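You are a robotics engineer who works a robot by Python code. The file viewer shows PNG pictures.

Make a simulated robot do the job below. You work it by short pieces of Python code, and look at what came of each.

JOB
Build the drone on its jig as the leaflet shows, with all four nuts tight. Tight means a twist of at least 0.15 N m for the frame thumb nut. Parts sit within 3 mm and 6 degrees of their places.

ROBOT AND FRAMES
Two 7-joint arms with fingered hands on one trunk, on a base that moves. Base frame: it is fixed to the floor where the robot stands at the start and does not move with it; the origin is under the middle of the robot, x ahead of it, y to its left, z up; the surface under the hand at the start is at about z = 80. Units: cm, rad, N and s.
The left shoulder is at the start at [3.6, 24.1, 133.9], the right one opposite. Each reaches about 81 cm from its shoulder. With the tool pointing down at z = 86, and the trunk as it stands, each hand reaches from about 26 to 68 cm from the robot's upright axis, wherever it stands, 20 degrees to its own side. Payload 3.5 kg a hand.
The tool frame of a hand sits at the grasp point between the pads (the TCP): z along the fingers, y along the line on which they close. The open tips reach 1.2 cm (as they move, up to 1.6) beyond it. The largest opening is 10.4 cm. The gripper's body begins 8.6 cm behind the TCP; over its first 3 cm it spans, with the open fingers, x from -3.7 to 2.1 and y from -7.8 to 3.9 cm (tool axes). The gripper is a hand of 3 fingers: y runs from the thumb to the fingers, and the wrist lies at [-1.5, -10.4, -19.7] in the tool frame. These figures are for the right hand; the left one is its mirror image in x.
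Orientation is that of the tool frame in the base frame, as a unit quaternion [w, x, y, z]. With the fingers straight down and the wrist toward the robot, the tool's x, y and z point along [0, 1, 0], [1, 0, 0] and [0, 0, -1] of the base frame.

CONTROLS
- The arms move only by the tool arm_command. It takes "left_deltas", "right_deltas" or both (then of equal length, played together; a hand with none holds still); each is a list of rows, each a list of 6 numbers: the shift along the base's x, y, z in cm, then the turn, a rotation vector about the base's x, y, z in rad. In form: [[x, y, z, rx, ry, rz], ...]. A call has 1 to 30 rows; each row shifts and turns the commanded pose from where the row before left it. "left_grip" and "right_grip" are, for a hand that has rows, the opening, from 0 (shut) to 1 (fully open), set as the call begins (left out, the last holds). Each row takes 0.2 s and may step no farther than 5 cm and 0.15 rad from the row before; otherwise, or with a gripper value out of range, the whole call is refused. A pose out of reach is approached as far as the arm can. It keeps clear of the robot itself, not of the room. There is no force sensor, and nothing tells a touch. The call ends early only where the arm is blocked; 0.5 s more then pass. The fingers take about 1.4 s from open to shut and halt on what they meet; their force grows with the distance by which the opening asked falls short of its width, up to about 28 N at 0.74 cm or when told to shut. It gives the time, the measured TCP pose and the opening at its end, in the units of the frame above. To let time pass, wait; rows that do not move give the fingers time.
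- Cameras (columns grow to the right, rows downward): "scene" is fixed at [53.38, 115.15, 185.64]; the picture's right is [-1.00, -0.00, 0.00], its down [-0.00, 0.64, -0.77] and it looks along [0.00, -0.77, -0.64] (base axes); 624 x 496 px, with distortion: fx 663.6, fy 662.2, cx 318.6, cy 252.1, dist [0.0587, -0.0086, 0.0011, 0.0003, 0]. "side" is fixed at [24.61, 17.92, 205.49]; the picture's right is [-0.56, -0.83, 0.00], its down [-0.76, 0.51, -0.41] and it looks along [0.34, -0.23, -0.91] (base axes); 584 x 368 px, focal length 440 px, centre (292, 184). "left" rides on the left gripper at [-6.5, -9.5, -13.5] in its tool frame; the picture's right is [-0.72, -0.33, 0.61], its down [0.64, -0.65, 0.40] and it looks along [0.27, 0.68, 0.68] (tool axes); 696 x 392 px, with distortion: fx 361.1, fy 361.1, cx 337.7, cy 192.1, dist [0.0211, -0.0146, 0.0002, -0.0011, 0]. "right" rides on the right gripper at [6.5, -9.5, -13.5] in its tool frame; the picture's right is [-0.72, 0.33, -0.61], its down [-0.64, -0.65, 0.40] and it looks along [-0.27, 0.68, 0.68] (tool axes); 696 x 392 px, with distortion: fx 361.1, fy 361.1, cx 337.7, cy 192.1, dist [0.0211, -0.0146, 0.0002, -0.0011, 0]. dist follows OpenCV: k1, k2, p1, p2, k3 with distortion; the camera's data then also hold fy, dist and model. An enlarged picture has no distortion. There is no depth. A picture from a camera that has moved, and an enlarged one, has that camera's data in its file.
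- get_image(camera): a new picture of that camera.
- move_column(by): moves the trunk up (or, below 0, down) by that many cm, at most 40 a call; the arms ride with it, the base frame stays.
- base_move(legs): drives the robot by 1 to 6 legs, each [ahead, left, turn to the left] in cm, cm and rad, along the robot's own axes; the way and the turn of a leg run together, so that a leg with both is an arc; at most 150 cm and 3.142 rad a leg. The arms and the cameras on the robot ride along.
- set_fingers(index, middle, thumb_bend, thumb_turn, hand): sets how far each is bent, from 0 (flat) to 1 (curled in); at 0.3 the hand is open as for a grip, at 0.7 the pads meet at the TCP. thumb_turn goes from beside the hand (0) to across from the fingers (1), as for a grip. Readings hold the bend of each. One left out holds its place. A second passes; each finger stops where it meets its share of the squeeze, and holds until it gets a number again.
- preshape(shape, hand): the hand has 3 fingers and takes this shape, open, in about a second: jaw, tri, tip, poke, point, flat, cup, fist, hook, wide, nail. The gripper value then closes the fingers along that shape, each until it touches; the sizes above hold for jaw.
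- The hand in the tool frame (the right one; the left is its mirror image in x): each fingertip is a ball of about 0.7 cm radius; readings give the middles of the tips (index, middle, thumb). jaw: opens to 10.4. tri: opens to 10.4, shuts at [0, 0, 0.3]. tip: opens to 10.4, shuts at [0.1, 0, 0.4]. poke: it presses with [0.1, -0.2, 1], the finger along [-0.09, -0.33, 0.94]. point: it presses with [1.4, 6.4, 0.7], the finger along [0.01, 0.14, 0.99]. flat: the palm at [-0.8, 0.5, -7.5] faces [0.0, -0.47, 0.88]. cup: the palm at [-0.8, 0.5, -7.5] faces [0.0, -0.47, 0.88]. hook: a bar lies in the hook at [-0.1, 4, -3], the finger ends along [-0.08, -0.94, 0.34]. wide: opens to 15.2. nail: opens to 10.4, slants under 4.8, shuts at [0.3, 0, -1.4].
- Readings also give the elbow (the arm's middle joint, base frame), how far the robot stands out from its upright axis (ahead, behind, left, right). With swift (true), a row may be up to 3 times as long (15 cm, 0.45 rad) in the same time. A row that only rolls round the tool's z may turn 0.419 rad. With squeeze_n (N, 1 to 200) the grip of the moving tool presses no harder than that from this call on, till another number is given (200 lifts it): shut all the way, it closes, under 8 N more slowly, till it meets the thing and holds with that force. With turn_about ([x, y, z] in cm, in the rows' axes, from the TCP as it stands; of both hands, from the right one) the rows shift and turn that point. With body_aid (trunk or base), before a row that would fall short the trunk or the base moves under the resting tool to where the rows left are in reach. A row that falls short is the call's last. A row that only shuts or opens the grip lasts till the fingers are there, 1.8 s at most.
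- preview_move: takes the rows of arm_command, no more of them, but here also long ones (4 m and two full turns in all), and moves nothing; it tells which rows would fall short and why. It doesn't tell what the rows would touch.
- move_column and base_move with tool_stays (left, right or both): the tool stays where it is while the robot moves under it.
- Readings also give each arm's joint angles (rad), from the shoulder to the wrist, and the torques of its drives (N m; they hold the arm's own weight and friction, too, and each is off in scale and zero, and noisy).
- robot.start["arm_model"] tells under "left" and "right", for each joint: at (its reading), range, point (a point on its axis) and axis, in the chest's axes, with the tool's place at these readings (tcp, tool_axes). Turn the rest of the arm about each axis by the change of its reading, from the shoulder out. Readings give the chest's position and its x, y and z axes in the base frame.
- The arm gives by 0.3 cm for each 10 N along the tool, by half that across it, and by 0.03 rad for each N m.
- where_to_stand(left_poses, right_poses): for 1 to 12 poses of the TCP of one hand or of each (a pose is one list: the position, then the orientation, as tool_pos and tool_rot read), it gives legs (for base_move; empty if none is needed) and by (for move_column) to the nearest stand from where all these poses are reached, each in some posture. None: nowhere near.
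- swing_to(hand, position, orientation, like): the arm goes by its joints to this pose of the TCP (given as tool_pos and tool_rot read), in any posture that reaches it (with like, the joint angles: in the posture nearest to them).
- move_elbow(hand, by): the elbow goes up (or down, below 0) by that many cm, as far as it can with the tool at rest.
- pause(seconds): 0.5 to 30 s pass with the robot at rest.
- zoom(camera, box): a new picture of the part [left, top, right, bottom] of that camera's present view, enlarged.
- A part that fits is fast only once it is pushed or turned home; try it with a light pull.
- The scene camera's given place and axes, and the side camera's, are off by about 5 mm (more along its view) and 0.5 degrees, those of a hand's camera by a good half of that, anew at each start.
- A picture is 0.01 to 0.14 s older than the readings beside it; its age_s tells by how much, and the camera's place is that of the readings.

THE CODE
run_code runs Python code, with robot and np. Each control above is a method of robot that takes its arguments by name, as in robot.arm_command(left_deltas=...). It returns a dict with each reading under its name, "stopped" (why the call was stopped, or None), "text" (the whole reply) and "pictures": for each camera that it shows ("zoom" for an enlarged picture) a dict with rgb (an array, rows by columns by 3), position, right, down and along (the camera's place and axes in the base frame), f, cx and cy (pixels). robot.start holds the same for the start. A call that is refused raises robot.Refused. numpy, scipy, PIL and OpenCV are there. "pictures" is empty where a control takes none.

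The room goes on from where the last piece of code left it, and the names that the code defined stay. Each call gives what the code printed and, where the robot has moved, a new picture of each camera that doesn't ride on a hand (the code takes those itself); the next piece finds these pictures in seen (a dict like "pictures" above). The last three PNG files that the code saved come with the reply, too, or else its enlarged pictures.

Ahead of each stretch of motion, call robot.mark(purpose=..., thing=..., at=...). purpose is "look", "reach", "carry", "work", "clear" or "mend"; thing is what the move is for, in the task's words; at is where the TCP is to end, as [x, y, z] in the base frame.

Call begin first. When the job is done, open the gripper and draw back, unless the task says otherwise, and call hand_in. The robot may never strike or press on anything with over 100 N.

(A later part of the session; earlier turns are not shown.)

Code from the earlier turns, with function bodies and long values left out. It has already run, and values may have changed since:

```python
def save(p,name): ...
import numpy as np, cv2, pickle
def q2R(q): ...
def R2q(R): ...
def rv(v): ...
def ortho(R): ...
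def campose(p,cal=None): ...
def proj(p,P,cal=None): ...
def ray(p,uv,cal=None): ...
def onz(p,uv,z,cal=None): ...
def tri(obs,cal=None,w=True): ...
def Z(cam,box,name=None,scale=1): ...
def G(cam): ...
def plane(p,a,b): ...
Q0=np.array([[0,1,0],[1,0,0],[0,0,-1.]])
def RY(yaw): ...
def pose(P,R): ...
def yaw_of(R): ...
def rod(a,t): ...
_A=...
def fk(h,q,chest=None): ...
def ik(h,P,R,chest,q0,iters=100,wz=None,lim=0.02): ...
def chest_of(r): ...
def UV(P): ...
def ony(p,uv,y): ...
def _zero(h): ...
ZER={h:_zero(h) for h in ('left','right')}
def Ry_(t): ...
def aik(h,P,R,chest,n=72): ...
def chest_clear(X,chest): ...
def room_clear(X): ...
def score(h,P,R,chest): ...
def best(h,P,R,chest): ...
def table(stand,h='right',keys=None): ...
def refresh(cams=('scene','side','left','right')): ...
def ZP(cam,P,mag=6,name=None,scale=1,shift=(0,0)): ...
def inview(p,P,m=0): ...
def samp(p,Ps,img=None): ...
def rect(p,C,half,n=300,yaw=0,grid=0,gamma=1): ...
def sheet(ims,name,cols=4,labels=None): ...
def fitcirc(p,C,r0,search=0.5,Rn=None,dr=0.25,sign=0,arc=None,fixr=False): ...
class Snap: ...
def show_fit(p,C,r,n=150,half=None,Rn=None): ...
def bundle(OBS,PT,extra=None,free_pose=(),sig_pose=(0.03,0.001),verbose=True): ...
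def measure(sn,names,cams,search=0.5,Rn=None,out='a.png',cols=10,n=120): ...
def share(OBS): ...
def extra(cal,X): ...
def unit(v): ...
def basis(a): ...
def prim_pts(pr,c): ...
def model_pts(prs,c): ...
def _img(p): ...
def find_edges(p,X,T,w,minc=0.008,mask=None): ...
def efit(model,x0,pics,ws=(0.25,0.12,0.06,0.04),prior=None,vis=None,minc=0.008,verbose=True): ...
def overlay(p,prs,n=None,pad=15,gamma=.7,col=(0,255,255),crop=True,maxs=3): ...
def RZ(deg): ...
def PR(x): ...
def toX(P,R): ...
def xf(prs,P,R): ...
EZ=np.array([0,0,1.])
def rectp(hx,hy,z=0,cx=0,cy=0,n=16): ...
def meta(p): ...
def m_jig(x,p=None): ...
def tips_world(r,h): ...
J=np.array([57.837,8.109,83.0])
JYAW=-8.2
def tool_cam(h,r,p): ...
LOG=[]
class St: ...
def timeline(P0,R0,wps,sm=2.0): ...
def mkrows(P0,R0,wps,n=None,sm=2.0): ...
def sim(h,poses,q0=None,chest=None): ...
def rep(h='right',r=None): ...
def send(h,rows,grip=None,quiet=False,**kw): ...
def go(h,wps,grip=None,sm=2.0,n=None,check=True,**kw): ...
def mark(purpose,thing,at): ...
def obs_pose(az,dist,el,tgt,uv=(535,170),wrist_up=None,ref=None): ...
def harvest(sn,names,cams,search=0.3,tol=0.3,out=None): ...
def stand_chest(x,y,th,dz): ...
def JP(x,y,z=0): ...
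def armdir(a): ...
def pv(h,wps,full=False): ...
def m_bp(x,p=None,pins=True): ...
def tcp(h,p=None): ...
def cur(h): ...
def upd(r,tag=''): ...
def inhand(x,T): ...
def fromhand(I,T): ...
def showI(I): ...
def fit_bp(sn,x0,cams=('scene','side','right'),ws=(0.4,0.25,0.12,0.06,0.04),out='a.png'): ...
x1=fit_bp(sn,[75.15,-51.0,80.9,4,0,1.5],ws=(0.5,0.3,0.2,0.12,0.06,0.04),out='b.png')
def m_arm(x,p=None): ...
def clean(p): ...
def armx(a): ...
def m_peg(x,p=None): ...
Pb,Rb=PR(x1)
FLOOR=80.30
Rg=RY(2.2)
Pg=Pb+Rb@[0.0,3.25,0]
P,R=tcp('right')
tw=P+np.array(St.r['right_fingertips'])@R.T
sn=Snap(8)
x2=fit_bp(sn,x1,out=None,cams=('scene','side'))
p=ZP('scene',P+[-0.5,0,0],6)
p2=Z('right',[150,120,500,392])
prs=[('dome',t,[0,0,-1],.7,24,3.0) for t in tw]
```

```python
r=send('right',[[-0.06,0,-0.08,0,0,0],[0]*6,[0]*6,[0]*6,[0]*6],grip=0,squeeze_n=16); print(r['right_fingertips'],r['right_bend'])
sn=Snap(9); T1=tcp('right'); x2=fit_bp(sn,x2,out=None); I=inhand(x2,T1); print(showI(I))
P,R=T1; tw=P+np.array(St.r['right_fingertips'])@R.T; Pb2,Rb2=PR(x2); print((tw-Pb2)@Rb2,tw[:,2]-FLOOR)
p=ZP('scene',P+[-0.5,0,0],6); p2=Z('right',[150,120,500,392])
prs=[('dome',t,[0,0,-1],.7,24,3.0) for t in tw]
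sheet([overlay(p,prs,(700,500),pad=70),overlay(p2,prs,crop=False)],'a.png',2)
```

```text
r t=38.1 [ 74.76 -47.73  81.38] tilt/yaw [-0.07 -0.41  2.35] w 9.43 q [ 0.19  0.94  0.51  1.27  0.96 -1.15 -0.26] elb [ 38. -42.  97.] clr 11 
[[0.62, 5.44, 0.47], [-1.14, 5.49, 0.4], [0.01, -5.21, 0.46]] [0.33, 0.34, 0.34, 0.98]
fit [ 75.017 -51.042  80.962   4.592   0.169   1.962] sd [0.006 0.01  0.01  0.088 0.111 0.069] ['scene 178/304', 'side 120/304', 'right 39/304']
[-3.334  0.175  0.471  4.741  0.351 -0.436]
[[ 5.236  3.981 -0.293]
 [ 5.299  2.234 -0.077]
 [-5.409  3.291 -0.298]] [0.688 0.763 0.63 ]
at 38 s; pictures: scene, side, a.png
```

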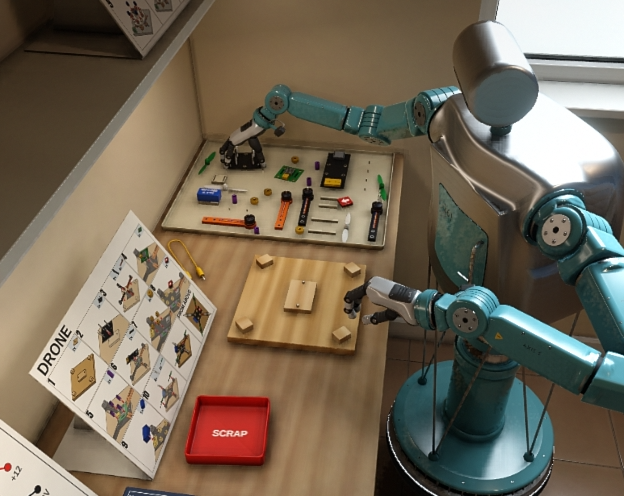

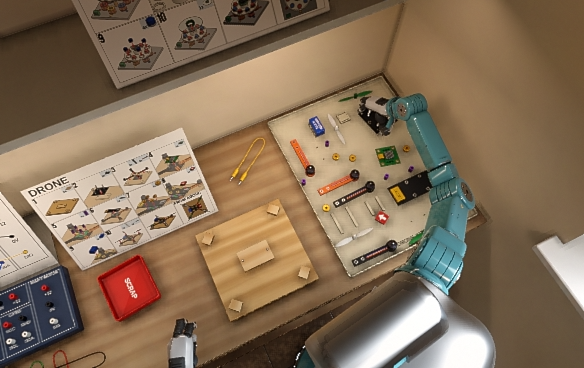

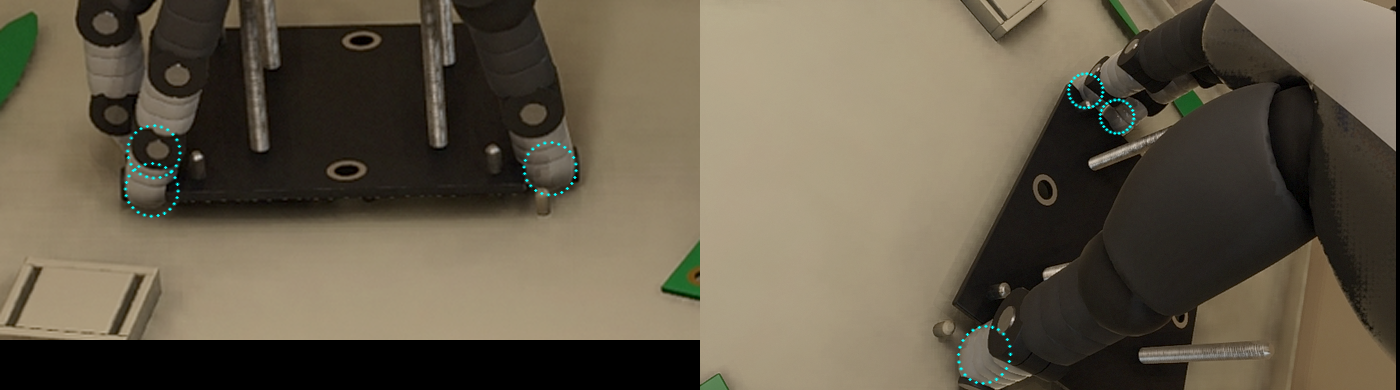

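```python
mark('carry','bottom plate',JP(0,3.3,1.0))
go('right',[(T1[0]+[0,0,2.0],None,0.8)],check=False); print(St.r['right_fingertips'])
sn=Snap(10); T1=tcp('right'); x2=fit_bp(sn,fromhand(I,T1),ws=(0.5,0.3,0.2,0.12,0.06,0.04)); I=inhand(x2,T1); print(showI(I))
```

```text
r t=39.9 [ 74.89 -47.82  83.31] tilt/yaw [-0.24  0.08  2.27] w 3.32 q [ 0.2   0.97  0.52  1.29  0.97 -1.19 -0.23] elb [ 38. -43.  98.] clr 12 
[[0.48, 1.88, 0.16], [-1.14, 2.19, 0.24], [0.09, -0.72, -0.21]]
fit [ 75.337 -51.295  82.694   5.323  -1.209   3.566] sd [0.008 0.012 0.013 0.133 0.174 0.081] ['scene 77/304', 'side 71/304', 'right 38/304']
[-3.499  0.269  0.49   5.315 -1.412  1.307]
at 42 s; pictures: scene, side, a.png
```

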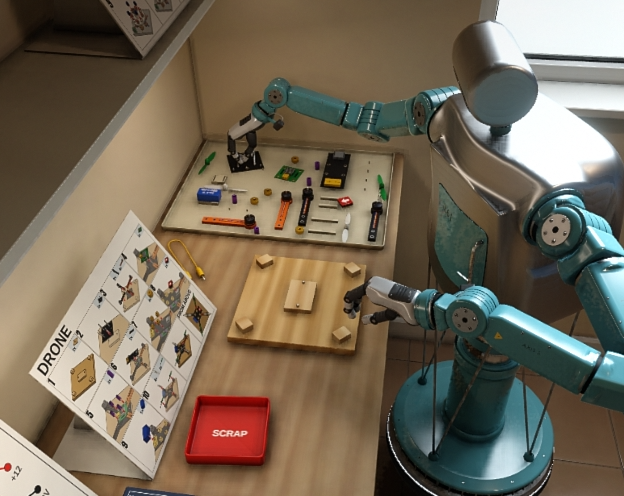

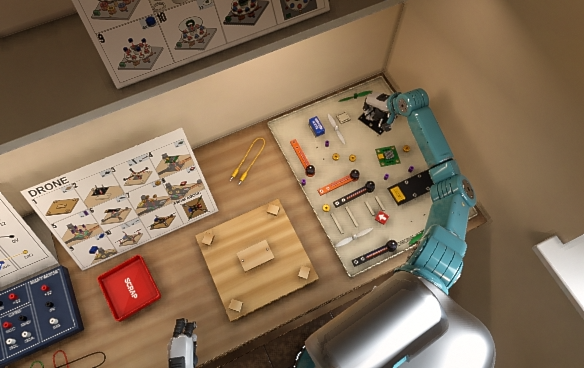

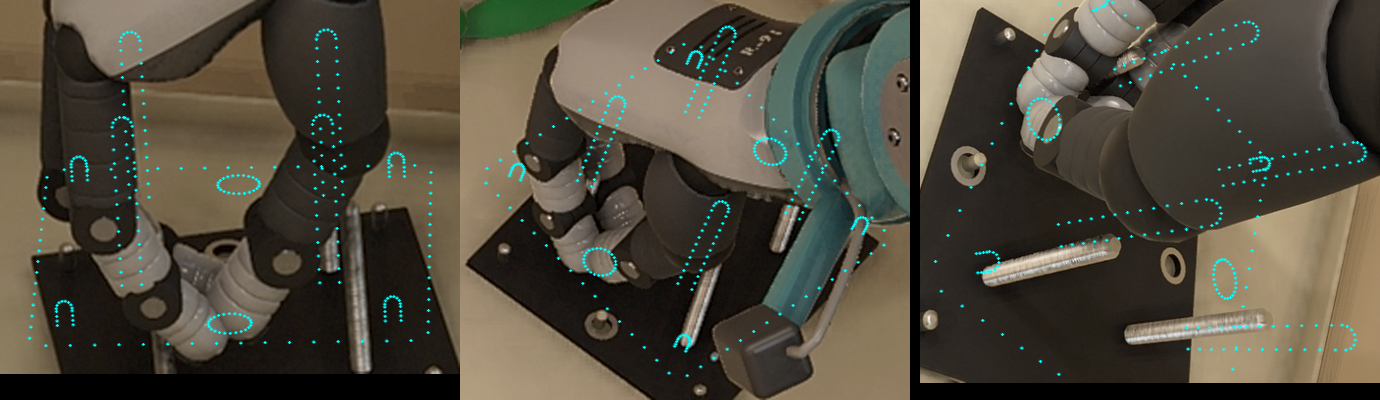

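```python
p=ZP('scene',[75,-50,83],6); p2=Z('right',[200,170,480,392]); p3=ZP('side',[75,-50,82],6)
sheet([p['rgb'],p2['rgb']],'a.png',2)
x2=fit_bp(sn,[75.6,-50.8,80.6,0,0,16],ws=(0.8,0.5,0.3,0.2,0.12,0.06,0.04),out='b.png')
for t,r in LOG[-4:]: print(r['time_s'],r['right_width'],r['right_fingertips'],r['right_bend'],r['right_joint torques'])
```

```text
fit [ 75.424 -50.916  80.573   0.262  -4.387  17.947] sd [0.007 0.009 0.011 0.117 0.122 0.075] ['scene 91/304', 'side 73/304', 'right 84/304']
24.5 9.63 [[0.6, 5.86, 0.15], [-1.15, 5.87, 0.39], [-0.02, -6.02, 0.15]] [0.31, 0.3, 0.34, 0.97] [5.29, 12.76, 4.04, 4.06, 0.28, 0.6, 0.03]
30.4 9.57 [[0.6, 5.86, 0.15], [-1.15, 5.87, 0.39], [-0.02, -6.02, 0.15]] [0.31, 0.3, 0.34, 0.97] [4.97, 10.55, 2.94, 2.62, 0.12, 0.24, -0.01]
38.1 9.43 [[0.62, 5.44, 0.47], [-1.14, 5.49, 0.4], [0.01, -5.21, 0.46]] [0.33, 0.34, 0.34, 0.98] [4.0, 10.96, 2.44, 2.1, 0.0, -0.18, 0.07]
39.9 3.32 [[0.48, 1.88, 0.16], [-1.14, 2.19, 0.24], [0.09, -0.72, -0.21]] [0.64, 0.6, 0.62, 1.0] [5.96, 12.53, 4.15, 3.52, 0.22, 0.48, 0.05]
at 42 s; pictures: a.png, b.png
```

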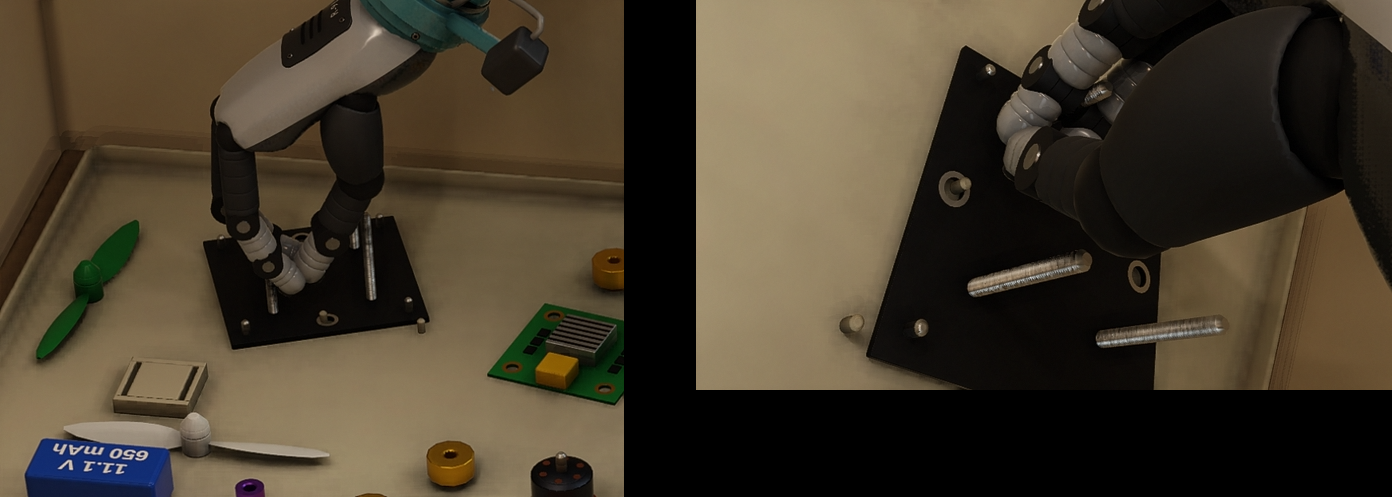

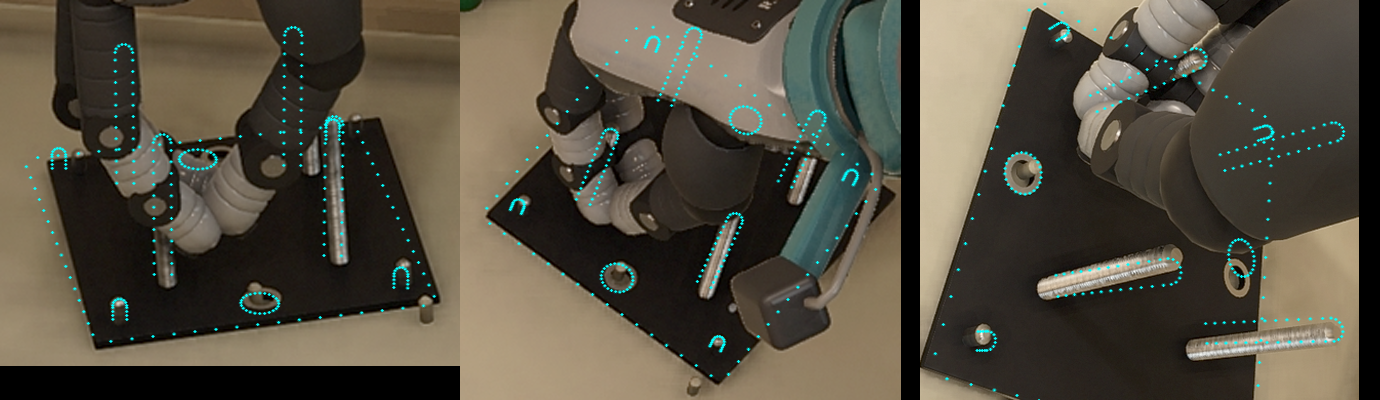

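```python
h2=tri([(p,(327,319)),(p2,(954-696,189))]); h1=onz(p2,(1139-696,277),80.6); print(h2,h1)
d=h2[0]-h1
x2=fit_bp(sn,list((h1+h2[0])/2)+[0,0,np.degrees(np.arctan2(d[1],d[0]))-90],ws=(0.3,0.2,0.12,0.06,0.04),out='b.png')
P,R=tcp('right'); Pb,Rb=PR(x2)
print('studs in tool',[(R.T@(Pb+Rb@[a,b,4.83]-P)).round(2) for a in(2.4,-2.4) for b in (2.4,-2.4)])
```

```text
(array([ 74.135, -47.2  ,  80.706]), array([0.07 , 0.026])) [ 76.031 -54.562  80.6  ]
fit [ 75.076 -50.914  80.627   0.283   0.217  13.888] sd [0.005 0.008 0.01  0.091 0.095 0.054] ['scene 172/304', 'side 72/304', 'right 127/304']
studs in tool [array([-0.28,  1.91, -2.3 ]), array([-4.98,  2.89, -2.27]), array([-1.25, -2.79, -2.31]), array([-5.95, -1.82, -2.28])]
at 42 s; pictures: b.png
```

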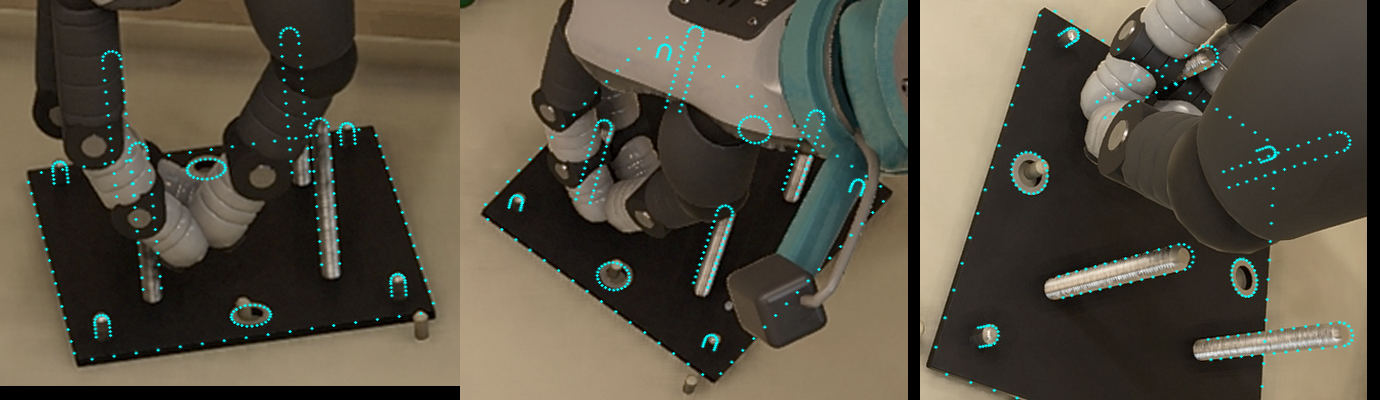

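```python
mark('mend','bottom plate',P+[0,0,0.6])
T0=tcp('right')
send('right',[[0,0,.15,0,0,0]]*4); print(St.r['right_fingertips'],St.r['right_bend'],St.r['right_joint torques'])
sn=Snap(11); x3=fit_bp(sn,x2+[0,0,.25,2,-2,0],ws=(0.4,0.3,0.2,0.12,0.06,0.04),out='b.png'); T1=tcp('right'); print(T1[0]-T0[0])
st3=lambda x:PR(x)[0]+PR(x)[1]@[2.4,2.4,3]
print(st3(x3)-st3(x2))
```

```text
r t=43.0 [ 74.88 -47.77  83.91] tilt/yaw [-0.16 -0.    2.19] w 0.56 q [ 0.2   0.98  0.52  1.31  0.97 -1.21 -0.22] elb [ 38. -43.  98.] clr 12 
[[0.7, 0.89, 0.37], [-1.08, 0.39, 0.15], [0.1, 0.11, -0.09]] [0.7, 0.71, 0.73, 1.0] [5.61, 13.23, 4.17, 4.24, 0.28, 0.51, 0.08]
fit [ 75.082 -51.057  80.513  -0.77   -0.444  13.215] sd [0.007 0.009 0.012 0.097 0.11  0.07 ] ['scene 105/304', 'side 100/304', 'right 89/304']
[-0.055  0.081  0.644]
[ 0.005 -0.108 -0.147]
at 43 s; pictures: scene, side, b.png
```

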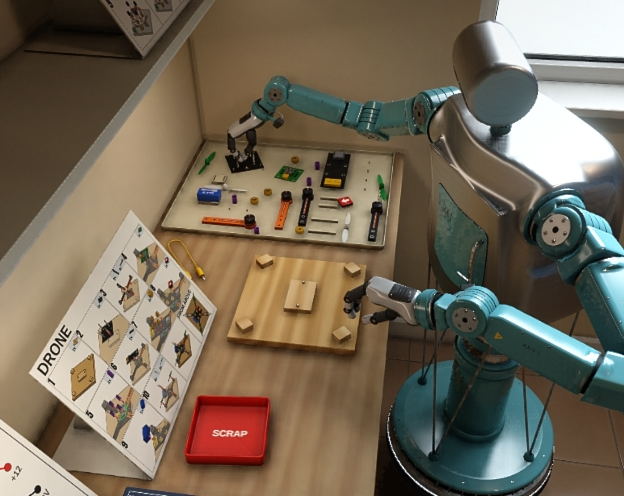

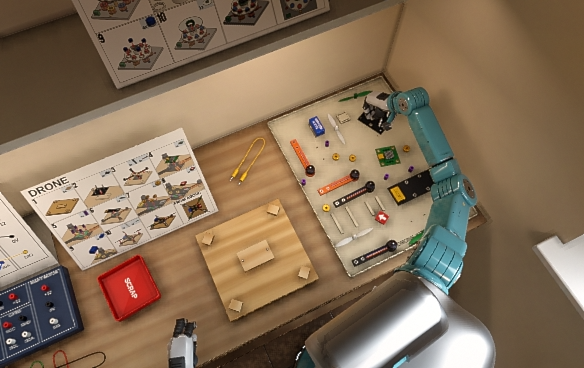

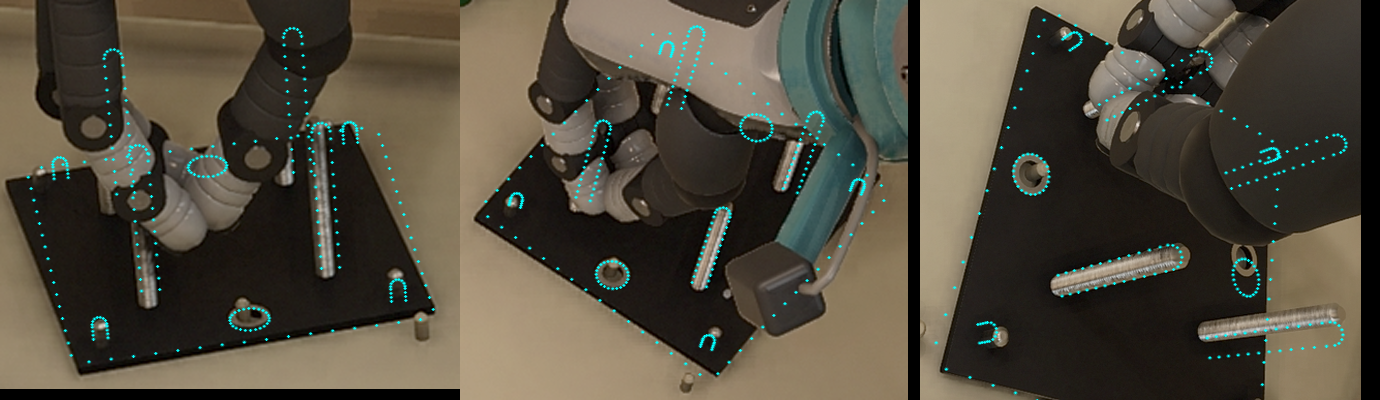

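```python
def escore(model,x,pics,w=0.06):
    s=0
    for p in pics:
        X,T=model_pts(model(x,p),campose(p)[1]); e,nn,ok,sc=find_edges(p,X,T,w*1.5,0.015); d=np.abs(((proj(p,X)-e)*nn).sum(1))/sc; s+=np.sum(ok*np.exp(-(d/w)**2))
    return s
C=np.array([75.2,-51,82]); pics=[sn.pic(c,C,7,mag=2 if c=='right' else 6) for c in ('scene','side','right')]
cands=[]
for yw in np.arange(14,25,1.):
    for dz in (0,0.2):
        c=np.array([74.15,-47.2,80.62+dz])-RZ(yw)@[0,3.8,0]; x=np.r_[c,0,0,yw]; cands.append((escore(m_bp,x,pics,0.1),x))
x3=max(cands,key=lambda t:t[0])[1]
x3=fit_bp(sn,x3,ws=(0.25,0.12,0.06,0.04),out='b.png')
print(st3(x3)-st3(x2)); P,R=tcp('right'); Pb,Rb=PR(x3)
print('studs in tool',[(R.T@(Pb+Rb@[a,b,4.83]-P)).round(2) for a in(2.4,-2.4) for b in (2.4,-2.4)])
```

```text
fit [ 75.36  -50.97   80.446  -0.131  -0.081  17.668] sd [0.006 0.009 0.012 0.1   0.092 0.06 ] ['scene 143/304', 'side 107/304', 'right 149/304']
[ 0.072  0.076 -0.193]
studs in tool [array([-0.27,  2.03, -1.46]), array([-4.9 ,  3.31, -1.47]), array([-1.55, -2.59, -1.46]), array([-6.18, -1.32, -1.47])]
at 43 s; pictures: b.png
```

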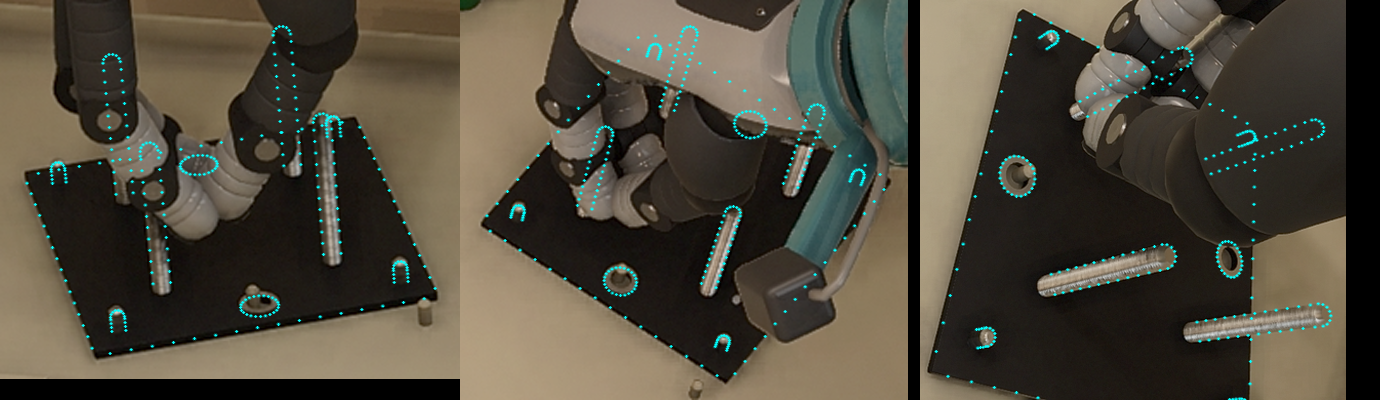

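```python
def RB(az,beta):
    a,b=np.radians(az),np.radians(beta); H=np.array([np.cos(a),np.sin(a),0]); x=np.sin(b)*EZ+np.cos(b)*H; z=np.sin(b)*H-np.cos(b)*EZ
    return np.c_[x,np.cross(z,x),z]
Pb=np.array([75.36,-50.97,80.6]); az=17.7-45
Rg=RB(az,60); Cg=np.array([0,0,-1.7]); Pg=Pb+[0,0,3.3]-Rg@Cg
Rj=RB(JYAW+135,60); Pj=J+[0,0,3.6]-Rj@Cg; Rm=RB(50,60)
P0,R0=cur('right')
wps=[(P0+[0,0,4],None,2),(Pg+[-2,2,9],Rg),(Pg,None,2),(Pg+[0,0,8],None),((73,-20,94),Rm),(Pj+[0,0,7],Rj),(Pj,None)]
pv('right',wps)
rows,poses=mkrows(P0,R0,wps); s=sim('right',poses); W=np.array([p+R@ZER['right'][2] for p,R in poses])
print(np.c_[np.array([p for p,R in poses]),W,s][::3].round(1))
```

```text
every row is in reach
[[ 74.9 -47.8  84.3  64.5 -49.7 104.1   0.2   1.    0.5   1.3   1.   -1.2  -0.2  38.  -42.9  98.3   0. ]
 [ 74.9 -47.9  88.   63.2 -49.4 107.1   0.2   1.    0.6   1.4   0.9  -1.3  -0.1  37.3 -43.2  98.4   0. ]
 [ 74.8 -48.2  88.8  59.8 -47.4 105.3   0.1   0.8   0.8   1.6   0.7  -1.2   0.3  34.9 -41.1  94.3   0. ]
 [ 74.8 -48.5  89.5  57.8 -44.3 103.4   0.1   0.6   0.8   1.8   0.4  -1.1   0.6  34.  -37.2  90.4   0. ]
 [ 74.8 -48.8  90.2  57.4 -40.6 101.7   0.3   0.4   0.8   1.9   0.   -1.1   0.9  35.1 -31.7  87.4   0. ]
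 [ 74.7 -49.2  91.   58.8 -36.8 100.6   0.4   0.2   0.8   1.9  -0.4  -1.1   1.2  37.7 -25.2  86.2   0. ]
 [ 74.7 -49.5  91.7  61.7 -33.5 100.4   0.6   0.1   0.8   1.8  -0.8  -1.1   1.5  41.3 -19.5  87.3   0. ]
 [ 75.3 -50.3  89.3  64.2 -32.8  97.9   0.7   0.1   0.9   1.7  -1.   -1.    1.8  42.7 -17.8  88.2   0. ]
 [ 76.5 -51.5  84.4  65.4 -34.   93.    0.7   0.1   0.9   1.5  -1.   -0.9   2.   42.3 -19.   87.9   0. ]
 [ 76.4 -49.4  91.2  63.7 -33.1  99.7   0.7   0.1   0.9   1.7  -0.8  -1.    1.7  42.9 -18.2  88.3   0. ]
 [ 75.4 -40.5  92.1  57.5 -30.  100.7   0.5  -0.    0.8   2.   -0.4  -1.1   1.4  37.5 -17.6  85.6   0. ]
 [ 74.3 -31.5  92.9  53.9 -28.5 101.5   0.3   0.    0.7   2.2  -0.   -1.2   1.2  33.7 -19.5  84.3   0. ]
 [ 73.3 -22.5  93.8  53.2 -27.3 102.3   0.3   0.1   0.6   2.3   0.3  -1.2   1.   32.5 -22.1  84.2   0. ]
 [ 69.7 -13.9  93.7  52.9 -25.9 102.3   0.2   0.2   0.5   2.3   0.6  -1.3   0.9  31.5 -24.2  84.3   0. ]
 [ 65.1  -5.5  93.4  54.  -23.  101.9   0.2   0.2   0.4   2.3   0.9  -1.3   0.7  32.2 -25.   84.5   0. ]
 [ 60.5   2.8  93.   56.7 -17.5 101.6   0.3   0.2   0.2   2.2   1.1  -1.4   0.6  35.1 -23.8  85.    0. ]
 [ 57.    9.2  89.8  59.2 -11.3  98.3   0.4   0.2  -0.    2.    1.1  -1.4   0.4  36.6 -21.3  85.3   0. ]]
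at 43 s; pictures: scene, side
```

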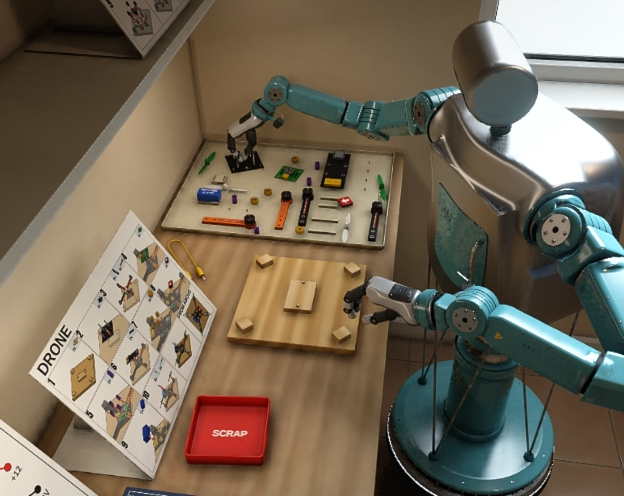

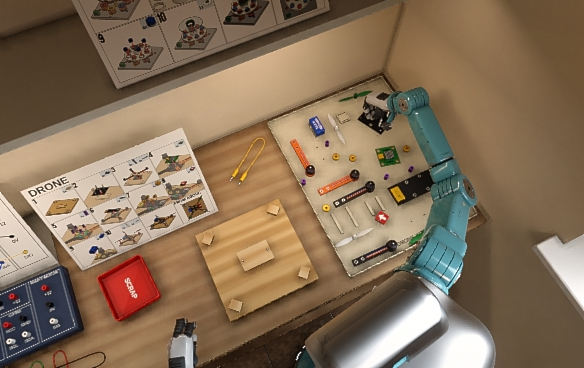

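```python
def postures(h,P,R,q_ref,chest=None):
    """the postures along the elbow circle that are joined to q_ref"""
    q,E,d=aik(h,P,R,chest or chest_of(St.r),360); seq=[int(np.argmin(np.linalg.norm(q-q_ref,axis=1)))]; left=set(range(len(q)))-set(seq); fr=list(seq)
    while fr:
        i=fr.pop(); nb=[j for j in left if np.abs(q[j]-q[i]).max()<0.2]
        for j in nb: left.discard(j); fr.append(j); seq.append(j)
    return q[seq],E[seq]
def summary(h,poses,q0=None,chest=None,show=0):
    chest=chest or chest_of(St.r); s=sim(h,poses,q0,chest); rg=_A[h][5]; W=np.array([p+R@ZER[h][2] for p,R in poses]); E=s[:,7:10]
    F=E[None]*np.linspace(0,1,5)[:,None,None]+W*(1-np.linspace(0,1,5)[:,None,None])
    m=np.minimum(s[:,:7]-rg[:,0],rg[:,1]-s[:,:7]).min(0)
    print('minElbZ %.0f roomElb %.1f roomWr %.1f chest %.1f jm'%(E[:,2].min(),room_clear(E).min(),room_clear(W).min(),chest_clear(F,chest).min()),m.round(1),'err %.3f'%s[:,10].max(),'maxstep %.2f'%np.abs(np.diff(s[:,:7],axis=0)).max(),'end',s[-1,:7].round(2),E[-1].round(0))
    if show: print(np.c_[np.array([p for p,R in poses]),s][::show].round(1))
    return s
P1=P0+[0,0,4]
qs,Es=postures('right',P1,R0,np.array(St.r['right_joint angles']))
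rows,poses=mkrows(P1,R0,wps[1:])
for z in (104,110,114,118,121):
    ok=UV(Es)[:,1]<-25; i=np.argmin(np.abs(Es[:,2]-z)+100*(~ok)); print(z,Es[i].round(0),qs[i].round(2)); summary('right',poses,qs[i])
```

```text
104 [ 37. -46. 104.] [-0.02  1.21  0.49  1.35  1.21 -1.09 -0.08]
minElbZ 85 roomElb 0.0 roomWr 7.0 chest 18.6 jm [1.  0.6 1.8 0.2 1.5 0.7 0.9] err 0.000 maxstep 0.14 end [ 0.38  0.45 -0.26  1.88  1.32 -1.06  0.4 ] [ 38. -28.  87.]
110 [ 37. -48. 110.] [-0.53  1.42  0.67  1.35  1.47 -0.84 -0.01]
minElbZ 89 roomElb 2.5 roomWr 7.0 chest 26.6 jm [0.6 0.9 1.8 0.2 1.3 0.5 0.6] err 0.000 maxstep 0.19 end [ 0.61  0.8  -0.72  1.88  1.56 -0.64  0.47] [ 44. -35.  94.]
114 [ 37. -48. 113.] [-1.14  1.48  1.15  1.35  1.59 -0.74 -0.  ]
minElbZ 99 roomElb 7.6 roomWr 7.0 chest 27.6 jm [0.  0.  1.4 0.2 1.3 0.3 0. ] err 0.065 maxstep 1.62 end [-1.12  2.54  0.42  1.88  1.56  0.6   1.2 ] [ 56. -26. 118.]
118 [ 37. -48. 113.] [-1.14  1.48  1.15  1.35  1.59 -0.74 -0.  ]
minElbZ 99 roomElb 7.6 roomWr 7.0 chest 27.6 jm [0.  0.  1.4 0.2 1.3 0.3 0. ] err 0.065 maxstep 1.62 end [-1.12  2.54  0.42  1.88  1.56  0.6   1.2 ] [ 56. -26. 118.]
121 [ 51. -33. 125.] [ 2.4   0.69  2.33  1.35 -1.7  -0.66 -1.77]
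minElbZ 115 roomElb 23.6 roomWr 7.0 chest 14.6 jm [0.4 0.  0.  0.2 1.2 0.3 0.7] err 0.119 maxstep 0.23 end [ 1.9  -0.36  2.55  1.77 -0.97 -1.73 -1.54] [ 50.  -1. 116.]
at 43 s; pictures: none, as the robot has not moved
```

```python
ch=chest_of(St.r)
Ppre=Pg+[-1,1,7]
q,E,d=aik('right',Ppre,Rg,ch,72); print(d)
rows,poses=mkrows(Ppre,Rg,[(Pg,None,2),(Pg+[0,0,8],None),((80,-20,94),Rm),(Pj+[0,0,7],Rj),(Pj,None)])
for qi,Ei in zip(q,E):
    if Ei[2]>98 and qi[5]<0 and UV(Ei)[1]<-20 and qi[0]>-0.5: print(Ei.round(0),qi.round(2),end=' | '); summary('right',poses,qi)
```

```text
43.24287780538585
[ 44. -44. 114.] [ 2.03  1.39 -2.41  1.67  0.47 -1.53 -2.86] | minElbZ 104 roomElb 12.9 roomWr 7.1 chest 28.0 jm [0.8 1.1 0.  0.4 1.9 0.5 0. ] err 0.118 maxstep 0.20 end [ 1.2   0.98 -1.54  1.87 -1.    0.21 -2.97] [ 50. -36. 104.]
[ 43. -45. 112.] [ 1.74  1.42 -2.06  1.67  0.41 -1.56 -2.92] | minElbZ 104 roomElb 12.7 roomWr 7.1 chest 28.0 jm [0.8 1.1 0.  0.4 1.9 0.5 0. ] err 0.120 maxstep 0.30 end [ 1.21  0.98 -1.54  1.87 -1.    0.2  -2.98] [ 50. -36. 104.]
[ 42. -45. 111.] [ 1.3   1.44 -1.56  1.67  0.35 -1.59 -2.98] | minElbZ 104 roomElb 12.7 roomWr 7.1 chest 28.0 jm [0.8 1.1 0.  0.4 1.9 0.4 0. ] err 0.121 maxstep 0.45 end [ 1.21  0.98 -1.54  1.87 -0.99  0.2  -2.98] [ 50. -36. 104.]
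[ 39. -45. 103.] [ 0.25  1.22 -0.23  1.67  0.06 -1.66  2.97] | minElbZ 99 roomElb 10.9 roomWr 7.1 chest 27.9 jm [1.1 1.2 1.3 0.4 1.1 0.4 0. ] err 0.000 maxstep 0.27 end [ 0.95  0.95 -1.2   1.88  1.81 -0.35  0.4 ] [ 48. -36. 100.]
[ 39. -44. 101.] [ 0.22  1.15 -0.14  1.67 -0.01 -1.66  2.9 ] | minElbZ 99 roomElb 11.0 roomWr 7.1 chest 27.9 jm [1.1 1.2 1.4 0.4 1.1 0.4 0. ] err 0.000 maxstep 0.27 end [ 0.94  0.95 -1.19  1.88  1.81 -0.36  0.4 ] [ 48. -36. 100.]
[ 39. -43. 100.] [ 0.2   1.09 -0.06  1.67 -0.07 -1.66  2.84] | minElbZ 97 roomElb 11.2 roomWr 7.1 chest 27.9 jm [1.1 1.2 1.4 0.4 1.1 0.4 0.1] err 0.000 maxstep 0.26 end [ 0.92  0.94 -1.17  1.88  1.79 -0.37  0.41] [ 48. -36. 100.]
[ 38. -43.  98.] [ 0.2   1.03  0.    1.67 -0.13 -1.65  2.77] | minElbZ 96 roomElb 10.3 roomWr 7.1 chest 27.9 jm [1.1 1.2 1.4 0.4 1.1 0.4 0.2] err 0.000 maxstep 0.26 end [ 0.9   0.94 -1.14  1.88  1.77 -0.39  0.42] [ 47. -36.  99.]
at 43 s; pictures: none, as the robot has not moved
```

```python
HANDPTS=np.array([[0.6,6.6,0.4],[-1.1,6.6,0.4],[0,-6.6,.3],[0.6,5.9,1.1],[-1.1,5.9,1.1],[0,-5.9,1.1],[-1.8,7.4,-3],[1.3,7.4,-3],[-2.8,3.9,-9],[2.1,3.9,-9],[-3.7,-7.8,-11],[2.1,-7.8,-11],[8.5,-9.5,-13.5],[6.5,-9.5,-11],[6.5,-11.5,-13.5],[-5.5,-7,-15.3]])
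def hand_clear(P,R,h='right'):
    X=P+(HANDPTS*([1,1,1] if h=='right' else [-1,1,1]))@R.T; uv=UV(X); return min((uv[:,1]+52).min(),(97.6-uv[:,0]).min()),X[:,2].min()
def swing_sim(h,q0,q1,show=True):
    ch=chest_of(St.r); out=[]
    for t in np.linspace(0,1,11):
        p,R,pts,_=fk(h,q0+(q1-q0)*t,ch); out.append(np.r_[p,pts[3],pts[5],hand_clear(p,R,h),room_clear(pts[3]),room_clear(pts[5])])
    if show: print(np.array(out).round(1))
    return np.array(out)
P1=P0+[0,1,7]
rows,poses=mkrows(P0,R0,[(P0+[0,0,3],None,2),(P1,None)]); q0=summary('right',poses)[-1,:7]
Ppre=Pg+[-1,2,8]
q,E,d=aik('right',Ppre,Rg,ch,144); i=np.argmin(np.abs(E[:,2]-97)+100*(q[:,5]>0)+100*(UV(E)[:,1]>-25)+100*(q[:,0]<-.5)+100*(np.abs(q[:,2])>1)); q1=q[i]; print(q1,E[i])
swing_sim('right',q0,q1);
rows,poses=mkrows(P1,R0,[(Ppre+[0,2,6],Rg)]); summary('right',poses,q0,show=3);
```

```text
minElbZ 98 roomElb 12.3 roomWr 11.8 chest 35.4 jm [1.4 1.4 2.  1.1 1.9 0.7 2.8] err 0.000 maxstep 0.05 end [ 0.23  1.07  0.55  1.4   1.   -1.35 -0.12] [ 39. -44. 101.]
[ 0.227  0.961  0.056  1.702 -0.199 -1.68   2.679] [ 38.395 -41.544  96.743]
[[ 74.9 -46.8  90.8  38.7 -44.  100.7  64.5 -48.7 110.5   9.4  89.7  13.8  12.8]
 [ 74.4 -46.7  89.2  38.7 -43.8 100.3  64.9 -47.1 109.5   9.8  87.7  14.1  14.4]
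 [ 74.2 -46.8  87.9  38.7 -43.5  99.9  65.3 -45.5 108.4  10.   86.2  13.9  16. ]
 [ 74.1 -47.1  86.9  38.7 -43.3  99.5  65.6 -43.9 107.3  10.1  85.2  13.5  17.7]
 [ 74.3 -47.5  86.2  38.7 -43.1  99.1  65.7 -42.2 106.2   8.6  84.8  13.1  19.4]
 [ 74.6 -48.1  86.   38.7 -42.8  98.7  65.8 -40.5 105.1   7.4  84.7  12.7  19.1]
 [ 75.  -48.7  86.1  38.6 -42.6  98.3  65.8 -38.9 104.    6.6  84.6  12.3  18. ]
 [ 75.3 -49.2  86.7  38.6 -42.3  97.9  65.6 -37.2 102.9   6.2  85.1  11.9  16.9]
 [ 75.6 -49.6  87.7  38.5 -42.1  97.5  65.4 -35.5 101.8   6.3  86.2  11.5  15.8]
 [ 75.8 -49.8  89.2  38.5 -41.8  97.1  65.1 -33.8 100.7   6.5  88.   11.1  14.7]
 [ 75.7 -49.6  91.   38.4 -41.5  96.7  64.6 -32.2  99.6   6.9  89.5  10.7  13.6]]
minElbZ 87 roomElb 1.5 roomWr 12.8 chest 21.4 jm [1.3 0.6 1.8 0.6 1.9 0.7 1.2] err 0.000 maxstep 0.12 end [ 0.67  0.2   0.64  1.81 -0.89 -1.35  1.79] [ 44. -21.  89.]
[[ 74.9 -46.8  90.9   0.2   1.1   0.6   1.4   1.   -1.3  -0.1  38.5 -43.9 100.4   0. ]
 [ 75.  -46.9  91.9   0.1   0.9   0.7   1.6   0.8  -1.3   0.2  36.4 -42.5  96.8   0. ]
 [ 75.1 -47.   92.9   0.1   0.8   0.8   1.8   0.5  -1.3   0.6  35.3 -39.8  93.1   0. ]
 [ 75.3 -47.2  93.9   0.2   0.6   0.8   1.9   0.2  -1.3   0.9  35.7 -35.8  89.9   0. ]
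 [ 75.4 -47.3  95.    0.4   0.4   0.7   1.9  -0.2  -1.3   1.2  37.6 -30.7  87.9   0. ]
 [ 75.5 -47.5  96.    0.5   0.3   0.7   1.9  -0.6  -1.3   1.5  40.5 -25.6  87.6   0. ]
 [ 75.7 -47.6  97.    0.7   0.2   0.6   1.8  -0.9  -1.3   1.8  43.5 -21.7  88.8   0. ]]
at 43 s; pictures: none, as the robot has not moved
```

```python
mark('mend','bottom plate',Pg)
go('right',[(P0+[0,0,3],None,1.5),(P0+[0,1.5,10],None)],check=False)
Ppre=Pg+[-1,2.5,10]
q,E,d=aik('right',Ppre,Rg,ch,144); i=np.argmin(np.linalg.norm(q-q1,axis=1)); q1=q[i]
o=swing_sim('right',np.array(St.r['right_joint angles']),q1,False); print(o[:,9:].min(0),q1)
assert o[:,9].min()>5 and o[:,10].min()>86.5
r=upd(robot.swing_to(hand='right',position=[float(v) for v in Ppre],orientation=R2q(Rg),like=[float(v) for v in q1])); rep()
sn=Snap(12); C=np.array([75.3,-51,82]); pics=[sn.pic(c,C,7,mag=3 if c=='right' else 6) for c in ('scene','side','right')]
x4=efit(m_bp,x3+[0,0.1,.15,0,0,0],pics[:2],ws=(0.2,0.12,0.06,0.04),prior=[.3,.3,.05,.2,.2,3])
sheet([overlay(p,m_bp(x4),(460,400)) for p in pics],'b.png',3)
```

```text
r t=44.7 [ 74.84 -46.44  93.91] tilt/yaw [-0.24  0.08  2.19] w 0.0 q [ 0.26  1.12  0.55  1.42  1.02 -1.41 -0.09] elb [ 39. -44. 102.] clr 14 
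[ 6.579 87.108 11.083 13.09 ] [ 0.251  0.969  0.073  1.74  -0.193 -1.725  2.633]
r t=48.0 [ 75.74 -49.15  92.97] tilt/yaw [ -27.38  -53.54 -117.14] w 0.0 q [ 0.25  0.91  0.13  1.74 -0.25 -1.7   2.57] elb [ 39. -41.  96.] clr 10 
fit [ 75.396 -50.988  80.558  -0.131  -0.005  17.987] sd [0.006 0.017 0.013 0.084 0.094 0.073] ['scene 249/304', 'side 92/304']
at 48 s; pictures: scene, side, b.png
```

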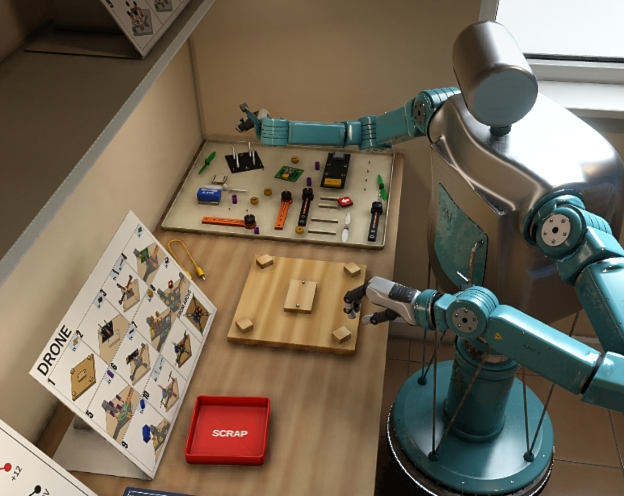

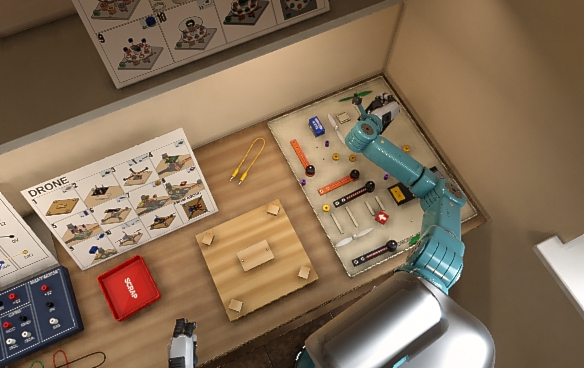

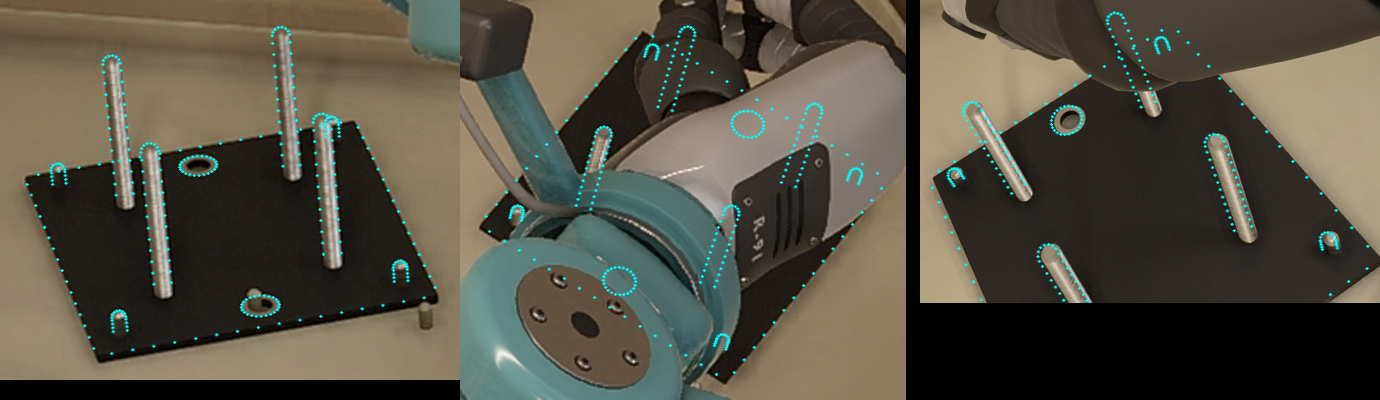

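```python
Pb=np.array([75.40,-50.99,80.58]); Rg=RB(18.0-45,60); Cg=np.array([0,0.45,-1.7]); Pg=Pb+[0,0,3.3]-Rg@Cg
P0,R0=cur('right'); wps=[(Pg+[0,0,5],Rg,1.2),(Pg,None,1.2)]
summary('right',mkrows(P0,R0,wps)[1])
go('right',wps,grip=1.0,check=False); print(St.r['right_fingertips'],St.r['right_bend'])
sn=Snap(13); P,R=tcp('right'); print('err',R.T@(P-Pg))
a=Z('right',[200,130,560,392]); b=ZP('scene',Pb+[0,0,3],6)
x5=efit(m_bp,x4,[a,b],ws=(0.2,0.12,0.06,0.04),prior=[.3,.3,.1,1,1,3])
sheet([overlay(a,m_bp(x5),crop=False),overlay(b,m_bp(x5),crop=False)],'a.png',2)
```

```text
minElbZ 93 roomElb 7.3 roomWr 5.6 chest 31.9 jm [1.4 1.2 2.4 0.8 2.5 0.3 0.3] err 0.000 maxstep 0.04 end [ 0.27  0.81  0.03  1.44 -0.35 -1.44  2.74] [ 38. -38.  93.]
r t=51.2 [ 77.04 -50.98  83.11] tilt/yaw [ -27.05  -53.61 -116.98] w 9.64 q [ 0.27  0.8   0.03  1.45 -0.36 -1.45  2.73] elb [ 38. -38.  93.] clr 7 
[[0.56, 5.73, 0.31], [-1.1, 5.97, 0.38], [-0.02, -5.93, 0.15]] [0.31, 0.3, 0.34, 0.97]
err [ 0.179 -0.086  0.063]
fit [ 75.448 -51.054  80.559  -0.632   0.031  18.356] sd [0.005 0.015 0.015 0.106 0.12  0.073] ['right 128/304', 'scene 127/304']
at 51 s; pictures: scene, side, a.png
```

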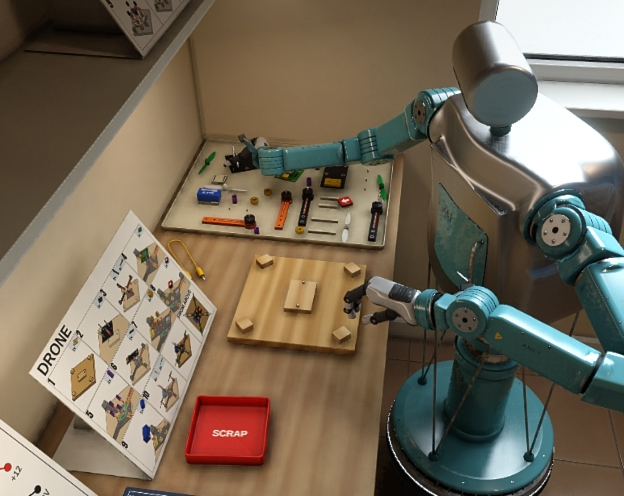

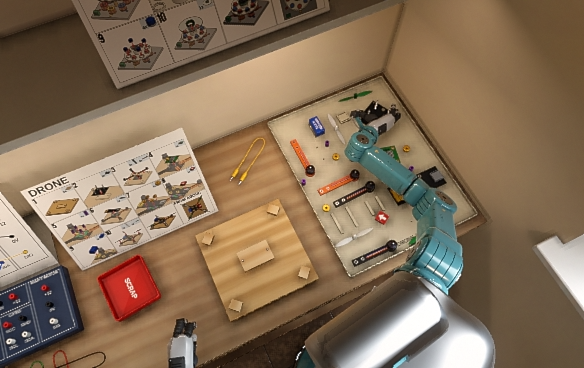

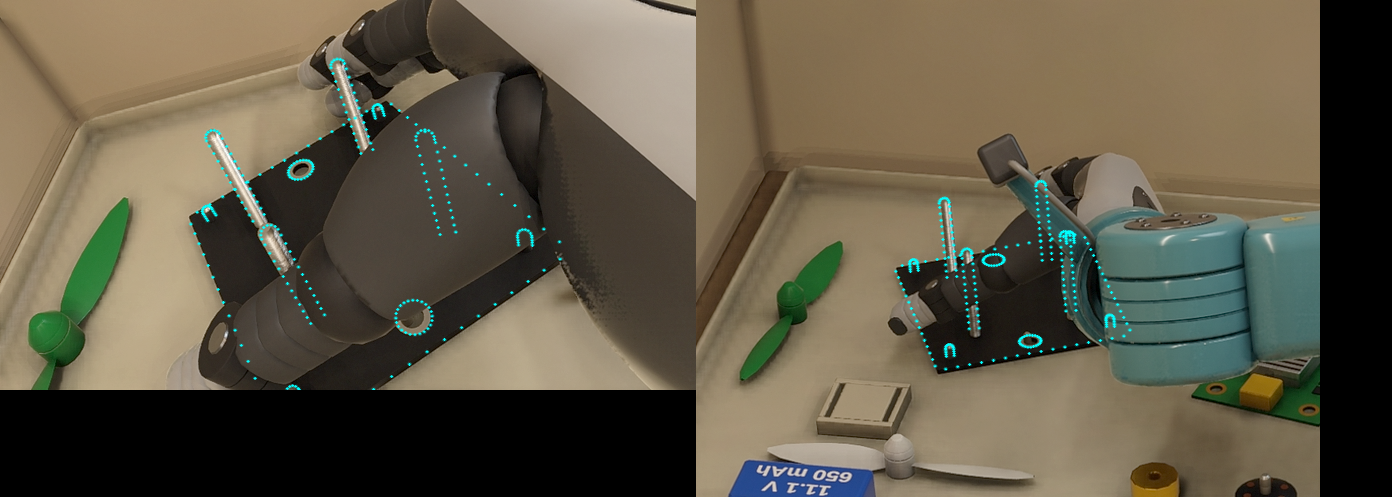

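```python
r=send('right',[[0]*6]*11,grip=0,squeeze_n=8); print(r['right_fingertips'],r['right_bend'])
sn=Snap(14); T1=tcp('right')
a=Z('right',[200,130,560,392]); b=ZP('scene',Pb+[0,0,3],6); c=ZP('side',Pb+[0,0,3],6)
x5=efit(m_bp,x5,[a,b],ws=(0.3,0.2,0.12,0.06,0.04),prior=[.3,.3,.1,1,1,3]); I=inhand(x5,T1)
P_,R_=PR(x5); print('studs in tool',[(T1[1].T@(P_+R_@[s,s,3.3]-T1[0])).round(2) for s in(2.4,-2.4)])
sheet([overlay(a,m_bp(x5),crop=False),overlay(b,m_bp(x5),crop=False)],'a.png',2)
```

```text
r t=55.4 [ 77.07 -51.01  83.12] tilt/yaw [ -27.05  -53.61 -116.98] w 5.86 q [ 0.27  0.8   0.03  1.44 -0.36 -1.44  2.73] elb [ 38. -38.  93.] clr 7 
[[0.6, 4.65, 0.44], [-1.15, 3.38, 0.33], [-0.03, -2.83, 0.32]] [0.4, 0.49, 0.53, 1.0]
fit [ 75.422 -50.964  80.622  -1.076   0.222  18.338] sd [0.006 0.017 0.016 0.116 0.127 0.078] ['right 106/304', 'scene 130/304']
studs in tool [array([-0.21, -2.97, -1.8 ]), array([-0.1 ,  3.82, -1.83])]
at 55 s; pictures: scene, side, a.png
```

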